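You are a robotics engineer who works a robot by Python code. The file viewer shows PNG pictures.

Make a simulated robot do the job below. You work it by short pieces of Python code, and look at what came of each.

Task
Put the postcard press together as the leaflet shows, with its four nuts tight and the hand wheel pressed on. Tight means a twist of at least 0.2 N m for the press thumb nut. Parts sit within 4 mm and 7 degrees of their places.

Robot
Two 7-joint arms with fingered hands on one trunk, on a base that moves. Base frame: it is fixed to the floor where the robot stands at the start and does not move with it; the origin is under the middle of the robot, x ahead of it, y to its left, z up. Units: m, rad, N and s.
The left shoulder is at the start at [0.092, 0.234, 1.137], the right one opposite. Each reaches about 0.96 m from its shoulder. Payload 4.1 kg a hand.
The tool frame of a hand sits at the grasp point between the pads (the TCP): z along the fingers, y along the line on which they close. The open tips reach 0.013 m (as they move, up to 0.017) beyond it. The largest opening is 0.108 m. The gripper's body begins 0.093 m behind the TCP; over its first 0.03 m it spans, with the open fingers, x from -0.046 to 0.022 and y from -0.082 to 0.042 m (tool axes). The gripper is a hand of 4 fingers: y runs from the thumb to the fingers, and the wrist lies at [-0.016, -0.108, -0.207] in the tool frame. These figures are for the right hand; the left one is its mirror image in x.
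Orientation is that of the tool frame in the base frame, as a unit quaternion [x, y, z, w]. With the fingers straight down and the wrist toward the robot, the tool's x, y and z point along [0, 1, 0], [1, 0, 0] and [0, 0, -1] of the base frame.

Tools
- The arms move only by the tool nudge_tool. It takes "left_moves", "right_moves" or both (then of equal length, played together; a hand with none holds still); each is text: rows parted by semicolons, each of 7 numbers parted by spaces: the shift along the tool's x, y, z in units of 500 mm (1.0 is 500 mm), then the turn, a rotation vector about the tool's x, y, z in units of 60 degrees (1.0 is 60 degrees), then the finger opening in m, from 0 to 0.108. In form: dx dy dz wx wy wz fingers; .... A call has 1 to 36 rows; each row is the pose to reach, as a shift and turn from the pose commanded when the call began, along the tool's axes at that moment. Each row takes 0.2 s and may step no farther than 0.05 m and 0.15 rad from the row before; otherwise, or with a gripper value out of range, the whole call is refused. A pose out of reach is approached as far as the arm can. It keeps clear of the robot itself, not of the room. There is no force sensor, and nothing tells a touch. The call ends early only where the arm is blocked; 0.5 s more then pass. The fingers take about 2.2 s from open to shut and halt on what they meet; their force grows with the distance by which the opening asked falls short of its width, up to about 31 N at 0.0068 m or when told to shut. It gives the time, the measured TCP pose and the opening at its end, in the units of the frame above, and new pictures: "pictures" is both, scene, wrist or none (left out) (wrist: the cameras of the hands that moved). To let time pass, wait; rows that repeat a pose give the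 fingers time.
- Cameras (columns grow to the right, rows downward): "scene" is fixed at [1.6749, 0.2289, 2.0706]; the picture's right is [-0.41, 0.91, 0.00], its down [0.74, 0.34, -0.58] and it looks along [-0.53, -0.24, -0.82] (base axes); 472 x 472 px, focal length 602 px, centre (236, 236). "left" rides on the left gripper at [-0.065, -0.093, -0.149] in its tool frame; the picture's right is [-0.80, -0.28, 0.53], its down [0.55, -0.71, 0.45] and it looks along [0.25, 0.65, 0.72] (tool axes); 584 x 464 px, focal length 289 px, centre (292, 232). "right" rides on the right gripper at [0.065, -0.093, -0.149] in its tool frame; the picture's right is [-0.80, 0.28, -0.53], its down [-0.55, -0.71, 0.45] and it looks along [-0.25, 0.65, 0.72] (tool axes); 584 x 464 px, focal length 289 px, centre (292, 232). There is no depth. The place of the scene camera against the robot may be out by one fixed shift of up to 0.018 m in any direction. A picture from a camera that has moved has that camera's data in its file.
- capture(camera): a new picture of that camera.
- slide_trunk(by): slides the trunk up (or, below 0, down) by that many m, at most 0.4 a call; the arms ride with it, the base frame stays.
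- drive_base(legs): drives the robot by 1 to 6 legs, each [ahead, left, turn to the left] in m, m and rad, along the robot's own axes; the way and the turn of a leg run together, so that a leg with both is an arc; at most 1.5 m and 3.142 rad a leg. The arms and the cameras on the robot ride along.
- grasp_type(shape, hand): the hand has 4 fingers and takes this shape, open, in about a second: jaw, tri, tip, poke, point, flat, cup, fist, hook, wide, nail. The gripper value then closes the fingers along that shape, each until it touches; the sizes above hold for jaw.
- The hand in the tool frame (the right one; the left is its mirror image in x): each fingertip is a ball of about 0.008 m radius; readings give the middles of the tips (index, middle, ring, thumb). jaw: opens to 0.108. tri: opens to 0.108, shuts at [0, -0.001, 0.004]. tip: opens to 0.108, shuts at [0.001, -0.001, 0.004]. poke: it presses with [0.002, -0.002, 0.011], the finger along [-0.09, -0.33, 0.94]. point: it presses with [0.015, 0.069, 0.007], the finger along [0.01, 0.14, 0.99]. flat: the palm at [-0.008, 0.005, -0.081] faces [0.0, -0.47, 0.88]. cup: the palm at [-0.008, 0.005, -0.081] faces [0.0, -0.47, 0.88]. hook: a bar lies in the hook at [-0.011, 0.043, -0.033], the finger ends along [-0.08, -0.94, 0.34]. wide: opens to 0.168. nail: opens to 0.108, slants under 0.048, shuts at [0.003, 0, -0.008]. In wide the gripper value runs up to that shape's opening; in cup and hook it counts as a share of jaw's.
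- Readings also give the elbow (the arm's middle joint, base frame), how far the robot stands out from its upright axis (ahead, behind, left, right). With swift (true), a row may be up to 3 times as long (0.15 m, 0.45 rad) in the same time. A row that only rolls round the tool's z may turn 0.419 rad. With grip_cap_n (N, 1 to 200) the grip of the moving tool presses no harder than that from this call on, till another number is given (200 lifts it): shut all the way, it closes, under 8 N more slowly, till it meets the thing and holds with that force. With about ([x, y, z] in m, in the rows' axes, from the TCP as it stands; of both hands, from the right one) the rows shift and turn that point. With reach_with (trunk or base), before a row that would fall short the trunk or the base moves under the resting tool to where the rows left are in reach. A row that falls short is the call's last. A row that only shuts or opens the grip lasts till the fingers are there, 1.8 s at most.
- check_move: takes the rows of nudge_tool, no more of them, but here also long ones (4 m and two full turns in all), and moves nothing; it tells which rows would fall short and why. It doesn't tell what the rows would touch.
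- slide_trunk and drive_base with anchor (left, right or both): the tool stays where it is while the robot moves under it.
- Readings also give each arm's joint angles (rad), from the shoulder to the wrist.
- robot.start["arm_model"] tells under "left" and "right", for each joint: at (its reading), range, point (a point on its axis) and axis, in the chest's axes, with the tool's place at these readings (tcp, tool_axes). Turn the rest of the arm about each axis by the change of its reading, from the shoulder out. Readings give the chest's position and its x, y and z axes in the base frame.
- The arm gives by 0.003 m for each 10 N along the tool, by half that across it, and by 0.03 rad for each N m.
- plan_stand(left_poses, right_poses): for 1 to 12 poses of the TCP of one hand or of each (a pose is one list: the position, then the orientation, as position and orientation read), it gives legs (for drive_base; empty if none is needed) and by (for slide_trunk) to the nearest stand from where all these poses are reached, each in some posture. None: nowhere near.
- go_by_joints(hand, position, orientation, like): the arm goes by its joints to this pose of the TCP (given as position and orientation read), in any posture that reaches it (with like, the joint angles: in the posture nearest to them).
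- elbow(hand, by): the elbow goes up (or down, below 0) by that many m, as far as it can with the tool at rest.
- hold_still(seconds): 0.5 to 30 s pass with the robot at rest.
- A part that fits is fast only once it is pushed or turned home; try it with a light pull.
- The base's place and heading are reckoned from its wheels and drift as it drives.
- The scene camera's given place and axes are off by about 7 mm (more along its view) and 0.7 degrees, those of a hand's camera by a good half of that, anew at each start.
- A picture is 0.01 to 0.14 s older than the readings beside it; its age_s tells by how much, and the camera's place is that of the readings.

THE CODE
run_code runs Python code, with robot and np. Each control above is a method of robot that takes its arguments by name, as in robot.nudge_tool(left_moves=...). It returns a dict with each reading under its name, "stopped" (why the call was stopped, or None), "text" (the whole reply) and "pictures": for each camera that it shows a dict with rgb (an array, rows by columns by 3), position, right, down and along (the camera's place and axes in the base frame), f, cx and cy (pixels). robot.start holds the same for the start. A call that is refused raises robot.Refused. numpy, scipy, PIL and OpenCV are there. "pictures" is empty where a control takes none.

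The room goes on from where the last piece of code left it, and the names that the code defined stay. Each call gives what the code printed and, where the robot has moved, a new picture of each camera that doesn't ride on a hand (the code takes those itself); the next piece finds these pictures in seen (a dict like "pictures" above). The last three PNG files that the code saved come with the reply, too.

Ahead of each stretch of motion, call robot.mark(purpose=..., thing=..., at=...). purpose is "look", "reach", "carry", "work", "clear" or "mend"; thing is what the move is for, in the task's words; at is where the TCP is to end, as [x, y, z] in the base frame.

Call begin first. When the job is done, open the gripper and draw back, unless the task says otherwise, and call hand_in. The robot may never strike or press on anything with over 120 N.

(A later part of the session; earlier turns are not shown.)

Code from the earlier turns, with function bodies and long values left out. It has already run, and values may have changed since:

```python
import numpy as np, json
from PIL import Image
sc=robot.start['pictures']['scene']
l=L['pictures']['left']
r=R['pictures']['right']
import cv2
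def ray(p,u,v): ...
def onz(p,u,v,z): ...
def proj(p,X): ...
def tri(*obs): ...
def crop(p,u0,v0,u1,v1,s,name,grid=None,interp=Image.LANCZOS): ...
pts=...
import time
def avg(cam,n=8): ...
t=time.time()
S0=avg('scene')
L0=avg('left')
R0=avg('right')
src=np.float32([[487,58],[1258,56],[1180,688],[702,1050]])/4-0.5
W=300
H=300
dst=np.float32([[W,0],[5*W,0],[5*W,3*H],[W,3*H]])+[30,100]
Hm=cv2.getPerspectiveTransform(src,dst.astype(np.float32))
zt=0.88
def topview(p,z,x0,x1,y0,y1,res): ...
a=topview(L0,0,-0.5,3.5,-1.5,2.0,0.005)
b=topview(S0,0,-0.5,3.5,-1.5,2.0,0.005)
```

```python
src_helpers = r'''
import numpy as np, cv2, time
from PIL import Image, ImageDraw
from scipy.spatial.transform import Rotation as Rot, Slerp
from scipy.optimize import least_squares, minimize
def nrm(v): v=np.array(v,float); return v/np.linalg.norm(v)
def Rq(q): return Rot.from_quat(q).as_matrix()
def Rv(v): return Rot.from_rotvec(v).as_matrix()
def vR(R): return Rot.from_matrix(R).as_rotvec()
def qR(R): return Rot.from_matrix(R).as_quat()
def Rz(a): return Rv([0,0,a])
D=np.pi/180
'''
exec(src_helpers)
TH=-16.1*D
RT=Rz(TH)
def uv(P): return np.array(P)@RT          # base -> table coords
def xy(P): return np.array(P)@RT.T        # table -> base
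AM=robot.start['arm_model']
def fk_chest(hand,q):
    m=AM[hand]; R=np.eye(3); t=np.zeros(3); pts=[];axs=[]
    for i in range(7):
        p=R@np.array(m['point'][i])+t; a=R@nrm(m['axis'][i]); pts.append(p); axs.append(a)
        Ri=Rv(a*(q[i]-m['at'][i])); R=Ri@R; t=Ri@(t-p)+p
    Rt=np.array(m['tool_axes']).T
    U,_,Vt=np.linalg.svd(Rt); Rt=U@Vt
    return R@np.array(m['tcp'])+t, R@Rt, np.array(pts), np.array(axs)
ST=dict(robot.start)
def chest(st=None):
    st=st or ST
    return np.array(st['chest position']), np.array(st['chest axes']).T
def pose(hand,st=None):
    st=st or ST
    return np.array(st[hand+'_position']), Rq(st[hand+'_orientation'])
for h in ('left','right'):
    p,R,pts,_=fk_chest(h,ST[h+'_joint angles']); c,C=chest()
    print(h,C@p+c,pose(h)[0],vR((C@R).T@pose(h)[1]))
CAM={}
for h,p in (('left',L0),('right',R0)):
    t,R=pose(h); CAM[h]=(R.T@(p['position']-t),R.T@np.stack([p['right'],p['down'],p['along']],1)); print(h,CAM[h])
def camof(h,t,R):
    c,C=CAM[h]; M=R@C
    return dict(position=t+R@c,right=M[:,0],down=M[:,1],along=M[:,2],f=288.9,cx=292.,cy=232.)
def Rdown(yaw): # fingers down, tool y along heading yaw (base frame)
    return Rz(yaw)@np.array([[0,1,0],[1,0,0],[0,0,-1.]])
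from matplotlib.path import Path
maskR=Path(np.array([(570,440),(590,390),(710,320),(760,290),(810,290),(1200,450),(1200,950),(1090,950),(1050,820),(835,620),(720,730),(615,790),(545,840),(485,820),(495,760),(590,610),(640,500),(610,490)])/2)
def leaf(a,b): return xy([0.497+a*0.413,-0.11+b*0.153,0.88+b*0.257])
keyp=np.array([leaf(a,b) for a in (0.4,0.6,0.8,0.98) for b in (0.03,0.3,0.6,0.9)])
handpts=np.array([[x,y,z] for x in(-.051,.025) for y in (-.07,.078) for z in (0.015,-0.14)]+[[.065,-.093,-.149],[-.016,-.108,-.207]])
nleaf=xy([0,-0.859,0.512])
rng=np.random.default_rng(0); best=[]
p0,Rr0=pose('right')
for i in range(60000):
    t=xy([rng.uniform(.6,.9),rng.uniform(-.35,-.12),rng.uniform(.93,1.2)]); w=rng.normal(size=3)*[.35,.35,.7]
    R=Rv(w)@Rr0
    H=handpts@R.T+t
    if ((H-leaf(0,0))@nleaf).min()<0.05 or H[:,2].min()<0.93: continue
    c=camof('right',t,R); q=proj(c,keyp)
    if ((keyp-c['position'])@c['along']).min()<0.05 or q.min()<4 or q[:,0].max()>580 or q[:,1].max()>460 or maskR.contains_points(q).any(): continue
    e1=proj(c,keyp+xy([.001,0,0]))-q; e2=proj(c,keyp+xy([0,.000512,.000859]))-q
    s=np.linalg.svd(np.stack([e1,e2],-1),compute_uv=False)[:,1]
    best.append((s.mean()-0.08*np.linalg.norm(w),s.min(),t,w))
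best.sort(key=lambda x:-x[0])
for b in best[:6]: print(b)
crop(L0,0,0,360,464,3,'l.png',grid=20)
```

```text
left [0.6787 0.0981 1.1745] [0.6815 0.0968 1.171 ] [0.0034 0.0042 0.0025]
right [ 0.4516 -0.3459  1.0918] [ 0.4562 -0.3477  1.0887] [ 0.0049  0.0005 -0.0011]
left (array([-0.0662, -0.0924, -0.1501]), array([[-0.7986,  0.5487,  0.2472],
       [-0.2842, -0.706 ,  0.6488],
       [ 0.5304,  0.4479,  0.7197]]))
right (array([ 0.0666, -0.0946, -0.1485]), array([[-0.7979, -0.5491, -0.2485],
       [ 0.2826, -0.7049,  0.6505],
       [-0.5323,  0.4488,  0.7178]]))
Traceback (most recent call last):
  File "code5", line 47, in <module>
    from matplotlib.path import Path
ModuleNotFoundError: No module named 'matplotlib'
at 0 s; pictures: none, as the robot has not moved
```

```python
mR=np.zeros((464,584),np.uint8)
cv2.fillPoly(mR,[(np.array([(570,440),(590,390),(710,320),(760,290),(810,290),(1200,450),(1200,950),(1090,950),(1050,820),(835,620),(720,730),(615,790),(545,840),(485,820),(495,760),(590,610),(640,500),(610,490)])/2).astype(np.int32)],1)
def leaf(a,b): return xy([0.497+a*0.413,-0.11+b*0.153,0.88+b*0.257])
keyp=np.array([leaf(a,b) for a in (0.4,0.6,0.8,0.98) for b in (0.03,0.3,0.6,0.9)])
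handpts=np.array([[x,y,z] for x in(-.051,.025) for y in (-.07,.078) for z in (0.015,-0.14)]+[[.065,-.093,-.149],[-.016,-.108,-.207]])
nleaf=xy([0,-0.859,0.512])
rng=np.random.default_rng(0); best=[]
p0,Rr0=pose('right')
for i in range(60000):
    t=xy([rng.uniform(.6,.95),rng.uniform(-.35,-.12),rng.uniform(.93,1.2)]); w=rng.normal(size=3)*[.4,.4,.7]
    R=Rv(w)@Rr0
    H=handpts@R.T+t
    if ((H-leaf(0,0))@nleaf).min()<0.05 or H[:,2].min()<0.93: continue
    c=camof('right',t,R); q=proj(c,keyp)
    if ((keyp-c['position'])@c['along']).min()<0.05 or q.min()<4 or q[:,0].max()>580 or q[:,1].max()>460 or mR[q[:,1].astype(int),q[:,0].astype(int)].any(): continue
    e1=proj(c,keyp+xy([.001,0,0]))-q; e2=proj(c,keyp+xy([0,.000512,.000859]))-q
    s=np.linalg.svd(np.stack([e1,e2],-1),compute_uv=False)[:,1]
    best.append((s.mean()-0.08*np.linalg.norm(w),s.min(),t,w))
best.sort(key=lambda x:-x[0])
for b in best[:8]: print(b)
q=proj(R0,keyp);e1=proj(R0,keyp+xy([.001,0,0]))-q; e2=proj(R0,keyp+xy([0,.000512,.000859]))-q
print(np.linalg.svd(np.stack([e1,e2],-1),compute_uv=False)[:,1],q)
crop(L0,0,0,360,464,3,'l.png',grid=20)
```

```text
(np.float64(0.8278214633753856), np.float64(0.888229938300298), array([ 0.8497, -0.4067,  1.0529]), array([0.5521, 0.019 , 1.1779]))
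(np.float64(0.8047536042208802), np.float64(0.6365788567298218), array([ 0.7575, -0.4311,  1.0695]), array([ 0.301 , -0.0823,  0.8865]))
(np.float64(0.8018892426396156), np.float64(0.7236760270560019), array([ 0.8042, -0.3844,  1.1085]), array([ 0.2799, -0.1041,  1.1581]))
(np.float64(0.7997964250252557), np.float64(0.42817325381720606), array([ 0.7211, -0.3845,  1.1071]), array([0.0531, 0.0196, 0.6009]))
(np.float64(0.7822043617210186), np.float64(0.287424084373331), array([ 0.6937, -0.3302,  1.0923]), array([-0.1138, -0.1754,  0.3438]))
(np.float64(0.7776862796211187), np.float64(0.5818251174246868), array([ 0.7065, -0.4287,  1.0486]), array([ 0.3319, -0.1561,  0.7502]))
(np.float64(0.7722193846155466), np.float64(0.3684315067429569), array([ 0.6957, -0.3704,  1.107 ]), array([0.0478, 0.0664, 0.4379]))
(np.float64(0.771199911608601), np.float64(0.6579968671941056), array([ 0.8006, -0.4664,  1.0763]), array([0.4075, 0.0402, 0.865 ]))
[0.398  0.5223 0.6892 0.8577 0.3076 0.3807 0.4743 0.5746 0.2416 0.2877 0.3452 0.4077 0.1977 0.2297 0.269  0.3117] [[212.4861 221.7254]
 [207.7034 171.2524]
 [200.4374  94.5725]
 [189.6889 -18.859 ]
 [247.3459 196.1859]
 [247.6046 149.4299]
 [247.9808  81.4423]
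 [248.5029 -12.9216]
 [274.6276 176.1984]
 [277.8724 132.876 ]
 [282.4375  71.9263]
 [288.4901  -8.8848]
 [294.5622 161.5937]
 [299.4777 121.0599]
 [306.233   65.3546]
 [314.9124  -6.2173]]
at 0 s; pictures: l.png
```

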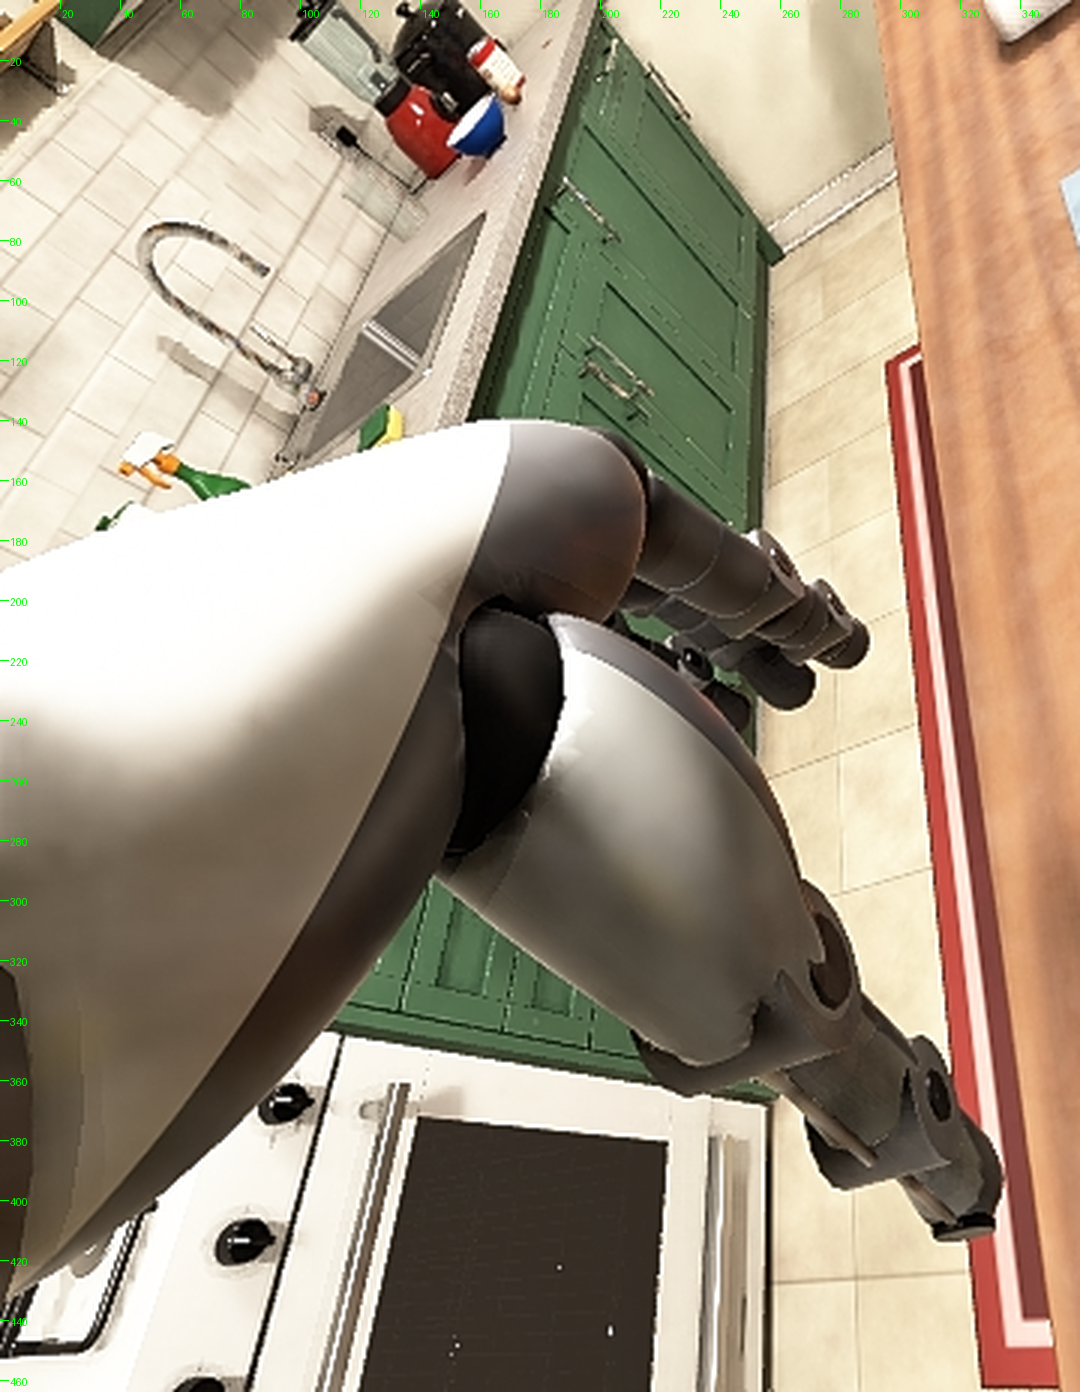

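```python
CMD={h:[pose(h)[0].copy(),Rdown(0),0.108] for h in ('left','right')}
LOG=[]
def upd(r):
    for k,v in r.items():
        if k not in('pictures','text'): ST[k]=v
    if r.get('stopped'): print('STOPPED:',r['stopped'],'|',r['text'][:600])
    return r
def dense(start,wps):
    """wps: dicts p,R,w,v (m per row),r (blend radius share),om. Returns samples."""
    P=[np.array(start[0],float)];Rs=[start[1]];Wd=[start[2]];V=[];OM=[];B=[]
    for w in wps:
        P.append(np.array(w.get('p',P[-1]),float));Rs.append(w.get('R',Rs[-1]));Wd.append(w.get('w',Wd[-1]));V.append(w.get('v',0.042));OM.append(w.get('om',0.135));B.append(w.get('r',0.03))
    n=len(wps);N=200
    def seg(i,s):
        return P[i]+(P[i+1]-P[i])*s, Rs[i]@Rv(vR(Rs[i].T@Rs[i+1])*s), Wd[i]+(Wd[i+1]-Wd[i])*s
    Ls=[max(np.linalg.norm(P[i+1]-P[i]),0.3*np.linalg.norm(vR(Rs[i].T@Rs[i+1])),1e-6) for i in range(n)]
    a=[0]+[min(0.5,B[i]/Ls[i+1]) for i in range(n-1)]; b=[min(0.5,B[i]/Ls[i]) for i in range(n-1)]+[0]
    out=[]
    for i in range(n):
        for s in np.linspace(a[i],1-b[i],60): out.append(seg(i,s)+(V[i],OM[i]))
        if i<n-1 and b[i]>0:
            for t in np.linspace(0,1,30)[1:-1]:
                A=seg(i,1-b[i]+b[i]*t);Bb=seg(i+1,a[i+1]*t)
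                out.append((A[0]+(Bb[0]-A[0])*t,A[1]@Rv(vR(A[1].T@Bb[1])*t),A[2]+(Bb[2]-A[2])*t,V[i]+(V[i+1]-V[i])*t,OM[i]+(OM[i+1]-OM[i])*t))
    return out
def timed(start,wps,acc=0.016,nrows=None):
    S=dense(start,wps)
    dp=np.array([np.linalg.norm(S[i+1][0]-S[i][0]) for i in range(len(S)-1)])
    dr=np.array([np.linalg.norm(vR(S[i][1].T@S[i+1][1])) for i in range(len(S)-1)])
    dw=np.array([abs(S[i+1][2]-S[i][2]) for i in range(len(S)-1)])
    ds=np.maximum(np.maximum(dp,dr*0.2),1e-9)
    tmin=np.maximum.reduce([dp/np.array([s[3] for s in S[1:]]),dr/np.array([s[4] for s in S[1:]]),dw/0.012,ds/1.0])
    vm=ds/tmin; v=np.concatenate([[0.002],np.minimum(vm[1:],vm[:-1]),[0.002]])
    for i in range(1,len(v)): v[i]=min(v[i],np.sqrt(v[i-1]**2+2*acc*ds[i-1]))
    for i in range(len(v)-2,-1,-1): v[i]=min(v[i],np.sqrt(v[i+1]**2+2*acc*ds[i]))
    T=np.concatenate([[0],np.cumsum(np.maximum(2*ds/(v[1:]+v[:-1]),tmin))])
    n=max(1,int(np.ceil(T[-1]-1e-6))); n=max(n,nrows or 0); res=[]
    for t in np.linspace(0,T[-1],n+1)[1:]:
        i=min(max(np.searchsorted(T,t)-1,0),len(S)-2); f=np.clip((t-T[i])/max(T[i+1]-T[i],1e-12),0,1)
        res.append((S[i][0]+(S[i+1][0]-S[i][0])*f,S[i][1]@Rv(vR(S[i][1].T@S[i+1][1])*f),S[i][2]+(S[i+1][2]-S[i][2])*f))
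    return res
def rowtext(start,poses):
    p0,R0_,_=start
    return '; '.join(' '.join('%.6f'%x for x in list(R0_.T@(p-p0)/0.5)+list(vR(R0_.T@R)/(np.pi/3))+[min(max(w,0),0.168)]) for p,R,w in poses)
def play(**hs):
    kw={k:hs.pop(k) for k in list(hs) if k not in('left','right')}
    n=max(len(v) for v in hs.values())
    hs={h:list(v)+[v[-1]]*(n-len(v)) for h,v in hs.items()}
    for i in range(0,n,36):
        a={h+'_moves':rowtext(CMD[h],v[i:i+36]) for h,v in hs.items()}
        r=upd(robot.nudge_tool(**a,**kw))
        for h,v in hs.items():
            e=v[i:i+36][-1]; CMD[h]=[np.array(e[0]),e[1],e[2]]
        if r.get('stopped'):
            for h in hs: CMD[h][0],CMD[h][1]=pose(h)
            break
    for h in hs: rep(h)
    return r
def rep(h):
    p,R=pose(h); print(h,'t=%.1f'%ST['clock'],'p',p,'uv',uv(p),'err mm',((p-CMD[h][0])*1000).round(1),'rot mrad',(vR(R@CMD[h][1].T)*1000).round(1),'w',ST[h+'_width'],'q',ST[h+'_joint angles'])
def go(h,wps,**kw):
    return play(**{h:timed(CMD[h],wps)},**kw)
def chk(h,wps):
    T=timed(CMD[h],wps); n=len(T)
    if n>36: T=[T[int(i)] for i in np.linspace(0,n-1,36)]
    r=robot.check_move(**{h+'_moves':rowtext(CMD[h],T)}); print(n,'rows;',r['text']); return r
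PICS=[]
def snap(cam,n=4,tag=''):
    ps=[robot.capture(camera=cam)['pictures'][cam] for i in range(n)]
    p=dict(ps[-1]); p['rgb']=np.clip(np.mean([q['rgb'].astype(float) for q in ps],0)+.5,0,255).astype(np.uint8)
    p['cam']=cam;p['tag']=tag;p['st']=dict(ST);p['cmd']={h:[np.array(x) for x in CMD[h]] for h in CMD}
    PICS.append(p); return p
tgt=np.array([0.79,-0.405,1.10]);Rt=Rv([0.28,-0.1,1.1])@Rdown(0)
print(((handpts@Rt.T+tgt-leaf(0,0))@nleaf).min(), proj(camof('right',tgt,Rt),keyp))
wps=[dict(p=[0.62,-0.41,1.10],R=Rv(np.array([0.28,-0.1,1.1])*.5)@Rdown(0),r=0.1),dict(p=tgt,R=Rt)]
print(min(((handpts@R.T+p-leaf(0,0))@nleaf).min() for p,R,w in timed(CMD['right'],wps)))
chk('right',wps)
```

```text
0.0971066751299916 [[ 25.0436 297.489 ]
 [ 46.5014 226.3892]
 [ 72.0704 141.6668]
 [ 99.6665  50.2279]
 [109.9326 317.6677]
 [132.4497 252.3049]
 [159.146  174.8106]
 [187.7951  91.6475]
 [183.7383 335.2119]
 [206.8553 274.7402]
 [234.1434 203.3571]
 [263.2845 127.1268]
 [242.3816 349.1519]
 [265.7636 292.5026]
 [293.2693 225.8624]
 [322.5295 154.9714]]
0.0971066751299916
11 rows; right hand would fall short: row 4, 5, 6, 7, 8, 9, 10, 11 (row 4: joint 7 at its end (1 is at the shoulder); short by 0.008 m and 0.035 rad; no clear posture reaches the last pose from here; it does with the base 0.1 m ahead and 0.0 to the left; it does with the tool turned by [0.157, -0.471, -0.14] rad about the base axes; with reach_with the robot looks for a place from which the rows are in reach)
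right fingertips at the last pose, as now bent (base frame): [[0.807, -0.345, 1.112], [0.824, -0.353, 1.109], [0.84, -0.361, 1.11], [0.766, -0.458, 1.085]]
at 0 s; pictures: scene
```

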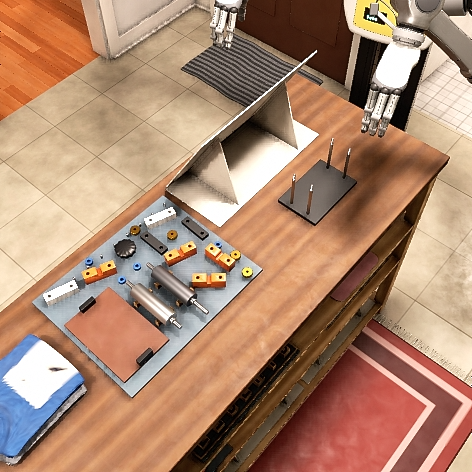

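```python
RNG=np.array(AM['left']['range'])
def _rv(a,t):
    K=np.array([[0,-a[2],a[1]],[a[2],0,-a[0]],[-a[1],a[0],0]]); return np.eye(3)+np.sin(t)*K+(1-np.cos(t))*K@K
_M={}
for h in AM:
    m=AM[h];U,_,Vt=np.linalg.svd(np.array(m['tool_axes']).T)
    _M[h]=(np.array(m['point']),np.array([nrm(a) for a in m['axis']]),np.array(m['at']),np.array(m['tcp']),U@Vt)
def fk_chest(hand,q):
    P,A,at,tcp,Rt=_M[hand]; R=np.eye(3); t=np.zeros(3); pts=np.zeros((7,3));axs=np.zeros((7,3))
    for i in range(7):
        pts[i]=R@P[i]+t; axs[i]=R@A[i]
        Ri=_rv(axs[i],q[i]-at[i]); R=Ri@R; t=Ri@(t-pts[i])+pts[i]
    return R@tcp+t,R@Rt,pts,axs
def logR(R):
    w=np.array([R[2,1]-R[1,2],R[0,2]-R[2,0],R[1,0]-R[0,1]])/2; s=np.linalg.norm(w); c=(np.trace(R)-1)/2
    return w*np.arctan2(s,c)/s if s>1e-9 else w
def ik(hand,p,R,q0,ch=None,it=40,k=0.15):
    c,C=ch or chest(); p=C.T@(np.array(p)-c); R=C.T@R; q=np.array(q0,float)
    mid=RNG.mean(1);half=(RNG[:,1]-RNG[:,0])/2
    for i in range(it):
        t,Rt,pts,axs=fk_chest(hand,q)
        e=np.concatenate([p-t,0.3*logR(R@Rt.T)])
        J=np.vstack([np.cross(axs,t-pts).T,0.3*axs.T])
        Ji=J.T@np.linalg.inv(J@J.T+1e-4*np.eye(6))
        x=(q-mid)/half; g=-k*x**5*(i<it-6)
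        dq=Ji@e+(np.eye(7)-Ji@J)@g
        dq*=min(1,0.4/np.abs(dq).max()) if np.abs(dq).max()>0 else 1
        q=np.clip(q+dq,RNG[:,0]+.02,RNG[:,1]-.02)
        if np.linalg.norm(e)<1e-4 and np.abs(dq).max()<2e-3: break
    t,Rt,pts,axs=fk_chest(hand,q)
    return q,np.linalg.norm(np.concatenate([p-t,0.3*logR(R@Rt.T)])),pts@C.T+c
def margin(q): return np.minimum(q-RNG[:,0],RNG[:,1]-q).min()
keyp=np.array([leaf(a,b) for a in (0.55,0.7,0.85,0.98) for b in (0.0,0.3,0.6,0.85)])
best=[]
for i in range(100000):
    t=xy([rng.uniform(.65,.95),rng.uniform(-.3,-.08),rng.uniform(.93,1.2)]); w=rng.normal(size=3)*[.35,.35,.4]+[0,-.2,.4]
    R=Rv(w)@Rr0
    H=handpts@R.T+t
    if ((H-leaf(0,0))@nleaf).min()<0.05 or H[:,2].min()<0.93: continue
    c=camof('right',t,R); q=proj(c,keyp)
    if ((keyp-c['position'])@c['along']).min()<0.05 or q.min()<4 or q[:,0].max()>580 or q[:,1].max()>460 or mR[q[:,1].astype(int),q[:,0].astype(int)].any(): continue
    e1=proj(c,keyp+xy([.001,0,0]))-q; e2=proj(c,keyp+xy([0,.000512,.000859]))-q
    s=np.linalg.svd(np.stack([e1,e2],-1),compute_uv=False)[:,1]
    best.append((s.mean()-0.08*np.linalg.norm(w),s.min(),t,w))
best.sort(key=lambda x:-x[0]);n=0
for b in best[:400]:
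    q,e,_=ik('right',b[2],Rv(b[3])@Rr0,ST['right_joint angles'])
    if e<1e-3 and margin(q)>0.1:
        print(b,q);n+=1
        if n>8:break
```

```text
(np.float64(0.8490151546914141), np.float64(0.40109975742384735), array([ 0.7177, -0.3749,  1.0795]), array([-0.0024, -0.5012,  0.2267])) [ 1.1028  1.5047 -0.877   1.6403 -1.7969  0.6171 -2.8114]
(np.float64(0.8314717308053381), np.float64(0.3718938423293007), array([ 0.7155, -0.3725,  1.0923]), array([-0.0235, -0.4097,  0.183 ])) [ 1.1816  1.4724 -0.8771  1.6127 -1.7989  0.7933 -2.7875]
(np.float64(0.8298586762588537), np.float64(0.40726272766235994), array([ 0.6932, -0.3504,  1.0173]), array([ 0.4697, -0.1601,  0.0066])) [ 0.7772  1.2911 -0.4677  1.4992 -1.5642  0.9307 -2.7286]
(np.float64(0.8291692874965664), np.float64(0.3999067274781701), array([ 0.7185, -0.355 ,  1.067 ]), array([ 0.352 , -0.1037,  0.0982])) [ 1.0246  1.2507 -0.5804  1.3206 -1.5349  1.1127 -2.8976]
(np.float64(0.8261622453179042), np.float64(0.3194494336511407), array([ 0.7113, -0.3432,  1.0661]), array([0.164 , 0.0416, 0.0119])) [ 1.2996  1.2637 -0.9002  1.32   -1.6115  1.248  -2.7462]
(np.float64(0.8186616985473479), np.float64(0.37911375329108776), array([ 0.6927, -0.3967,  1.0907]), array([ 0.0101, -0.2768,  0.1424])) [ 1.1136  1.4773 -0.7616  1.5628 -1.6929  0.9567 -2.8672]
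(np.float64(0.8147559765339111), np.float64(0.31276607788614336), array([ 0.6705, -0.372 ,  1.0622]), array([ 0.0355, -0.0566, -0.046 ])) [ 1.2611  1.4205 -0.906   1.5783 -1.7471  1.2028 -2.5873]
(np.float64(0.8118681030580495), np.float64(0.2891471707865942), array([ 0.6817, -0.3583,  1.0605]), array([ 0.0087, -0.0469, -0.0584])) [ 1.3359  1.3777 -0.9824  1.5574 -1.7786  1.2227 -2.5497]
(np.float64(0.8015701910475806), np.float64(0.3086513743531196), array([ 0.7003, -0.3445,  1.0346]), array([ 0.0687, -0.1788,  0.0971])) [ 1.1684  1.3776 -0.8847  1.5823 -1.7678  0.9835 -2.6772]
at 0 s; pictures: none, as the robot has not moved
```

```python
tgt=np.array([0.725,-0.385,1.05]);Rt=Rv([0.25,-0.3,0.12])@Rdown(0)
wps=[dict(p=[0.6,-0.385,1.07],R=Rv(np.array([0.25,-0.3,0.12])*.5)@Rdown(0),r=0.1),dict(p=tgt,R=Rt)]
print('clear',min(((handpts@R.T+p-leaf(0,0))@nleaf).min() for p,R,w in timed(CMD['right'],wps)))
print(proj(camof('right',tgt,Rt),keyp).round().tolist())
r=chk('right',wps)
if 'short' not in r['text']:
    robot.mark(purpose='look',thing='leaflet',at=tgt.tolist())
    go('right',wps)
    R1=snap('right',8,'leaflet')
    crop(R1,0,0,400,464,3,'r.png',grid=20)
```

```text
clear 0.09970318198199148
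[[96.0, 434.0], [58.0, 338.0], [7.0, 208.0], [-51.0, 57.0], [164.0, 376.0], [142.0, 293.0], [115.0, 188.0], [86.0, 75.0], [210.0, 336.0], [197.0, 264.0], [181.0, 175.0], [165.0, 85.0], [240.0, 311.0], [231.0, 245.0], [221.0, 167.0], [210.0, 90.0]]
9 rows; every row is in reach
right fingertips at the last pose, as now bent (base frame): [[0.78, -0.369, 1.068], [0.784, -0.387, 1.064], [0.785, -0.405, 1.064], [0.666, -0.394, 1.029]]
right t=2.9 p [ 0.7224 -0.3831  1.0511] uv [ 0.8003 -0.1677  1.0511] err mm [-2.6  1.9  1.1] rot mrad [ 2.2 -0.5 -0.1] w 0.1078 q [0.792, 1.227, -0.302, 1.461, -1.744, 1.014, -2.937]
at 3 s; pictures: scene, r.png
```

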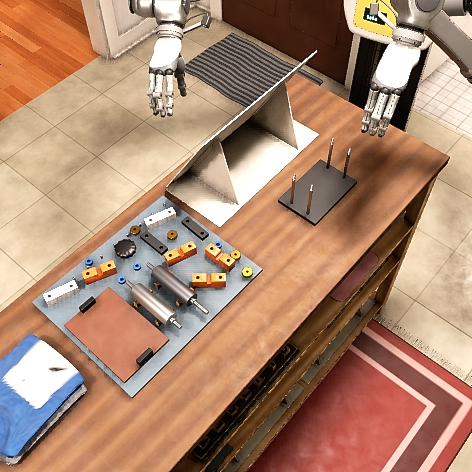

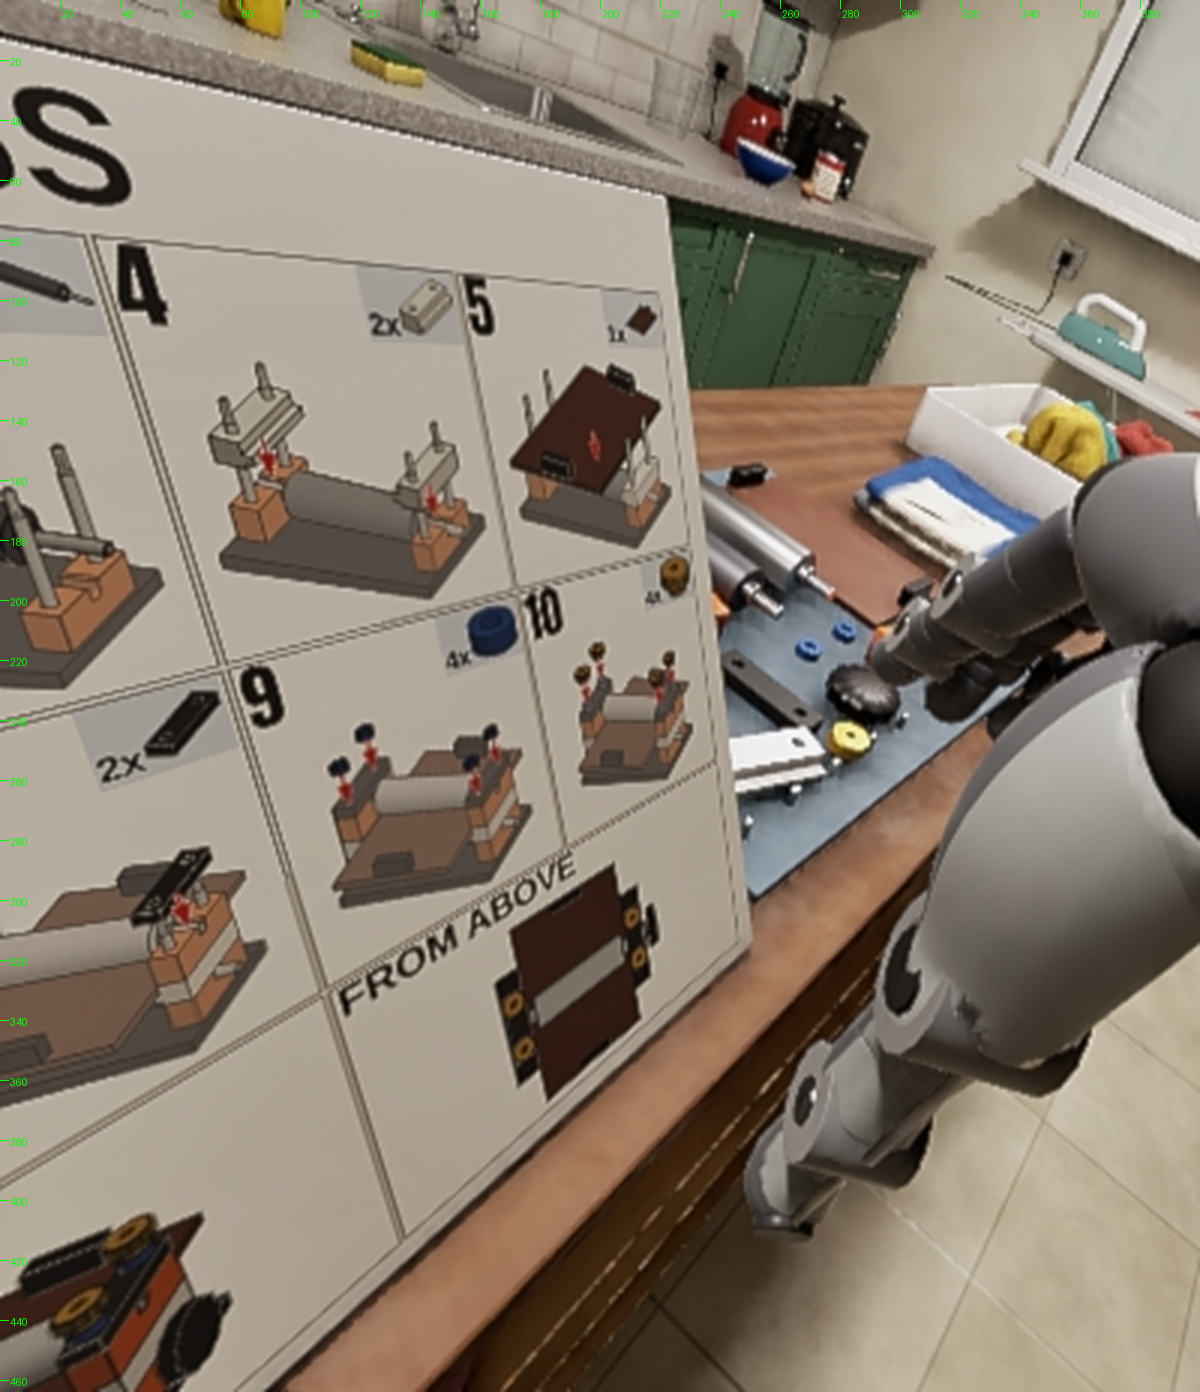

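```python
crop(R1,55,75,235,210,8,'a.png',grid=20)
crop(R1,225,140,345,300,8,'b.png',grid=20)
crop(R1,0,180,245,464,5,'c.png',grid=20)
print({k:v for k,v in R1.items() if k in('position','right','down','along')})
t,R=pose('right'); print(R.T@(R1['position']-t),R.T@np.stack([R1['right'],R1['down'],R1['along']],1))
print(ST)
```

```text
{'position': array([ 0.5833, -0.3677,  1.1733]), 'right': array([ 0.2442, -0.8842,  0.3983]), 'down': array([-0.4617, -0.4672, -0.7541]), 'along': array([ 0.8528,  0.0002, -0.5223])}
[ 0.064  -0.0932 -0.1475] [[-0.7972 -0.5498 -0.2497]
 [ 0.2841 -0.7064  0.6484]
 [-0.5328  0.446   0.7193]]
{'stopped': None, 'text': 'clock: 0.0\nleft_position: [0.6815, 0.0968, 1.171]\nleft_orientation: [0.707, 0.707, 0.001, -0.001]\nleft_width: 0.1073\nleft_shape: jaw\nleft_fingertips: [[-0.0089, 0.0603, 0.0038], [0.0101, 0.0617, 0.0045], [0.0273, 0.0619, 0.0], [0.0071, -0.0619, 0.0018]]\nleft_joint angles: [1.452, 0.644, -0.623, 1.768, 0.991, -1.979, 1.086]\nleft_elbow: [0.4603, 0.3469, 1.1514]\nright_position: [0.4562, -0.3477, 1.0887]\nright_orientation: [0.707, 0.707, -0.001, -0.001]\nright_width: 0.1078\nright_shape: jaw\nright_fingertips: [[0.0093, 0.0607, 0.0038], [-0.0098, 0.0615, 0.0038], [-0.0283, 0.0619, -0.0003], [-0.0069, -0.0611, 0.0019]]\nright_joint angles: [0.625, 1.768, -0.103, 2.152, -1.538, 1.375, -2.393]\nright_elbow: [0.131, -0.6065, 1.2206]\ntrunk travel left (down, up): [-0.625, 0.315]\nrobot x, y, heading: [0.0019, -0.0027, -0.004]\nstands out: [0.764, 0.289, 0.421, 0.686]\nchest position: [0.0046, -0.002, 1.1184]\nchest axes: [[1.0, 0.0, -0.0037], [0.0, 1.0, 0.0013], [0.0037, -0.0013, 1.0]]', 'clock': 2.9, 'left_position': [0.6811, 0.0971, 1.1711], 'left_orientation': [0.707, 0.707, 0.001, -0.001], 'left_width': 0.1073, 'left_shape':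 'jaw', 'left_fingertips': [[-0.0089, 0.0603, 0.0038], [0.0101, 0.0617, 0.0045], [0.0273, 0.0619, 0.0], [0.0071, -0.0619, 0.0018]], 'left_joint angles': [1.452, 0.644, -0.623, 1.773, 0.995, -1.983, 1.087], 'left_elbow': [0.4591, 0.3454, 1.1545], 'right_position': [0.7224, -0.3831, 1.0511], 'right_orientation': [0.65, 0.734, 0.194, 0.017], 'right_width': 0.1078, 'right_shape': 'jaw', 'right_fingertips': [[0.0093, 0.0607, 0.0038], [-0.0098, 0.0615, 0.0038], [-0.0283, 0.0619, -0.0003], [-0.0069, -0.0611, 0.0019]], 'right_joint angles': [0.792, 1.227, -0.302, 1.461, -1.744, 1.014, -2.937], 'right_elbow': [0.2757, -0.5683, 1.0739], 'trunk travel left (down, up)': [-0.625, 0.315], 'robot x, y, heading': [0.0019, -0.0027, -0.004], 'stands out': [0.798, 0.289, 0.421, 0.644], 'chest position': [0.0051, -0.0013, 1.1185], 'chest axes': [[1.0, 0.0001, -0.0045], [-0.0001, 1.0, 0.0014], [0.0045, -0.0014, 1.0]], 'pictures': {'scene': {'position': array([1.6749, 0.2289, 2.0706]), 'right': array([-0.4149,  0.9099,  0.    ]), 'down': array([ 0.7422,  0.3384, -0.5785]), 'along': array([-0.5263, -0.24  , -0.8157]), 'f': 602.4, 'cx': 236.0, 'cy': 236.0, 'age_s': 0.029, 'rgb': array([[[209,  96,  37],
        [214, 103,  42],
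        [213, 101,  40],
        ...,
        [ 19,  17,  13],
        [ 19,  15,  10],
        [ 33,  27,  22]],

       [[206,  93,  33],
        [208,  95,  35],
        [209,  97,  37],
        ...,
        [ 21,  18,  13],
        [ 22,  18,  13],
        [ 32,  27,  22]],

       [[238, 126,  63],
        [238, 126,  63],
        [199,  88,  26],
        ...,
        [ 21,  17,  12],
        [ 23,  18,  14],
        [ 34,  29,  25]],

       ...,

       [[178, 122,  89],
        [179, 123,  89],
        [180, 124,  88],
        ...,
        [230, 208, 172],
        [230, 207, 172],
        [233, 208, 174]],

       [[183, 124,  90],
        [186, 128,  92],
        [184, 127,  90],
        ...,
        [229, 206, 171],
        [231, 207, 172],
        [232, 208, 174]],

       [[192, 132,  97],
        [186, 127,  91],
        [187, 130,  92],
        ...,
        [230, 206, 170],
        [232, 208, 173],
        [231, 209, 174]]], shape=(472, 472, 3), dtype=uint8)}, 'right': {'position': array([ 0.362 , -0.2811,  1.2375]), 'right': array([ 0.2841, -0.7979,  0.5315]), 'down': array([-0.7062, -0.5491, -0.4468]), 'along': array([ 0.6485, -0.2485, -0.7196]), 'f': 288.9, 'cx': 292.0, 'cy': 232.0, 'age_s': 0.038, 'rgb': array([[[186, 178, 167],
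        [187, 178, 166],
        [187, 178, 166],
        ...,
        [233, 225, 211],
        [231, 224, 210],
        [231, 223, 211]],

       [[185, 177, 167],
        [188, 179, 168],
        [187, 179, 167],
        ...,
        [234, 226, 213],
        [239, 232, 220],
        [248, 241, 231]],

       [[187, 179, 168],
        [188, 179, 169],
        [188, 180, 168],
        ...,
        [242, 235, 224],
        [249, 242, 232],
        [250, 243, 233]],

       ...,

       [[119, 103,  83],
        [118, 103,  83],
        [117, 102,  82],
        ...,
        [ 56,  45,  34],
        [ 55,  45,  34],
        [ 53,  44,  32]],

       [[121, 106,  85],
        [120, 105,  84],
        [118, 102,  82],
        ...,
        [ 56,  46,  36],
        [ 56,  46,  36],
        [ 53,  44,  33]],

       [[126, 110,  90],
        [120, 105,  84],
        [119, 103,  82],
        ...,
        [ 56,  47,  37],
        [ 56,  47,  36],
        [ 56,  47,  35]]], shape=(464, 584, 3), dtype=uint8)}, 'left': {'position': array([0.5891, 0.0302, 1.3209]), 'right': array([-0.2842, -0.7971, -0.5327]), 'down': array([-0.706 ,  0.55  , -0.4463]), 'along': array([ 0.6488,  0.2492, -0.719 ]), 'f': 288.9, 'cx': 292.0, 'cy': 232.0, 'age_s': 0.028, 'rgb': array([[[236, 224, 200],
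        [236, 223, 199],
        [236, 223, 200],
        ...,
        [100,  81,  65],
        [ 99,  80,  63],
        [101,  84,  64]],

       [[234, 223, 200],
        [236, 224, 201],
        [235, 223, 199],
        ...,
        [102,  84,  66],
        [ 99,  81,  63],
        [100,  82,  64]],

       [[232, 223, 198],
        [235, 224, 199],
        [235, 223, 199],
        ...,
        [ 98,  81,  62],
        [103,  84,  66],
        [100,  82,  64]],

       ...,

       [[249, 242, 231],
        [249, 243, 232],
        [251, 245, 235],
        ...,
        [186, 130,  94],
        [187, 131,  95],
        [189, 131,  97]],

       [[250, 244, 232],
        [251, 245, 233],
        [251, 245, 234],
        ...,
        [186, 131,  95],
        [188, 132,  96],
        [188, 130,  95]],

       [[251, 244, 233],
        [251, 246, 234],
        [251, 246, 235],
        ...,
        [184, 128,  93],
        [187, 131,  95],
        [184, 128,  92]]], shape=(464, 584, 3), dtype=uint8)}}, 'arm_model': {'left': {'at': [1.45194, 0.64333, -0.62396, 1.76889, 0.99187, -1.97868, 1.08542], 'range': [[-1.15192, 2.96706], [-0.40143, 2.56563], [-2.56563, 2.56563], [0.03491, 2.51327], [-2.86234, 2.86234], [-2.00713, 2.00713], [-3.00197, 3.00197]], 'point': [[0.0659, 0.1672, 0.0003], [0.0874, 0.2351, 0.0186], [0.1948, 0.2758, 0.0181], [0.4545, 0.347, 0.0355], [0.4958, 0.2676, 0.0999], [0.564, 0.116, 0.2643], [0.5974, 0.1159, 0.2206]], 'axis': [[0.0011, -0.9557, -0.2942], [0.1151, -0.2922, 0.9494], [-0.935, -0.3545, 0.0043], [0.2049, -0.5502, -0.8095], [-0.0997, 0.811, -0.5765], [-0.7029, -0.4675, -0.5361], [-0.6069, 0.0012, 0.7948]], 'slides': [False, False, False, False, False, False, False], 'tcp': [0.6735, 0.0995, 0.058], 'tool_axes': [[0.0, 1.0, -0.0016], [1.0, 0.0001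, 0.0064], [0.0064, -0.0016, -1.0]]}, 'right': {'at': [0.62483, 1.76784, -0.10245, 2.15286, -1.53798, 1.37462, -2.39354], 'range': [[-1.15192, 2.96706], [-0.40143, 2.56563], [-2.56563, 2.56563], [0.03491, 2.51327], [-2.86234, 2.86234], [-2.00713, 2.00713], [-3.00197, 3.00197]], 'point': [[0.0659, -0.1642, 0.0008], [0.0786, -0.2365, 0.0048], [0.0854, -0.3485, 0.0296], [0.1286, -0.6047, 0.1025], [0.218, -0.5571, 0.146], [0.3375, -0.3594, 0.1818], [0.3709, -0.3595, 0.1381]], 'axis': [[-0.0011, -0.9549, 0.2968], [-0.809, -0.1736, -0.5616], [0.0594, -0.9746, 0.2158], [-0.499, 0.1582, 0.852], [0.6896, 0.668, 0.2798], [-0.5409, 0.732, -0.4143], [0.6068, -0.0015, -0.7949]], 'slides': [False, False, False, False, False, False, False], 'tcp': [0.447, -0.3436, -0.0245], 'tool_axes': [[-0.0004, 1.0, -0.0022], [1.0, 0.0004, 0.0062], [0.0062, -0.0022, -1.0]]}}, "right joints allow a turn about the tool's z of": [2.967, 0.0]}
at 3 s; pictures: a.png, b.png, c.png
```

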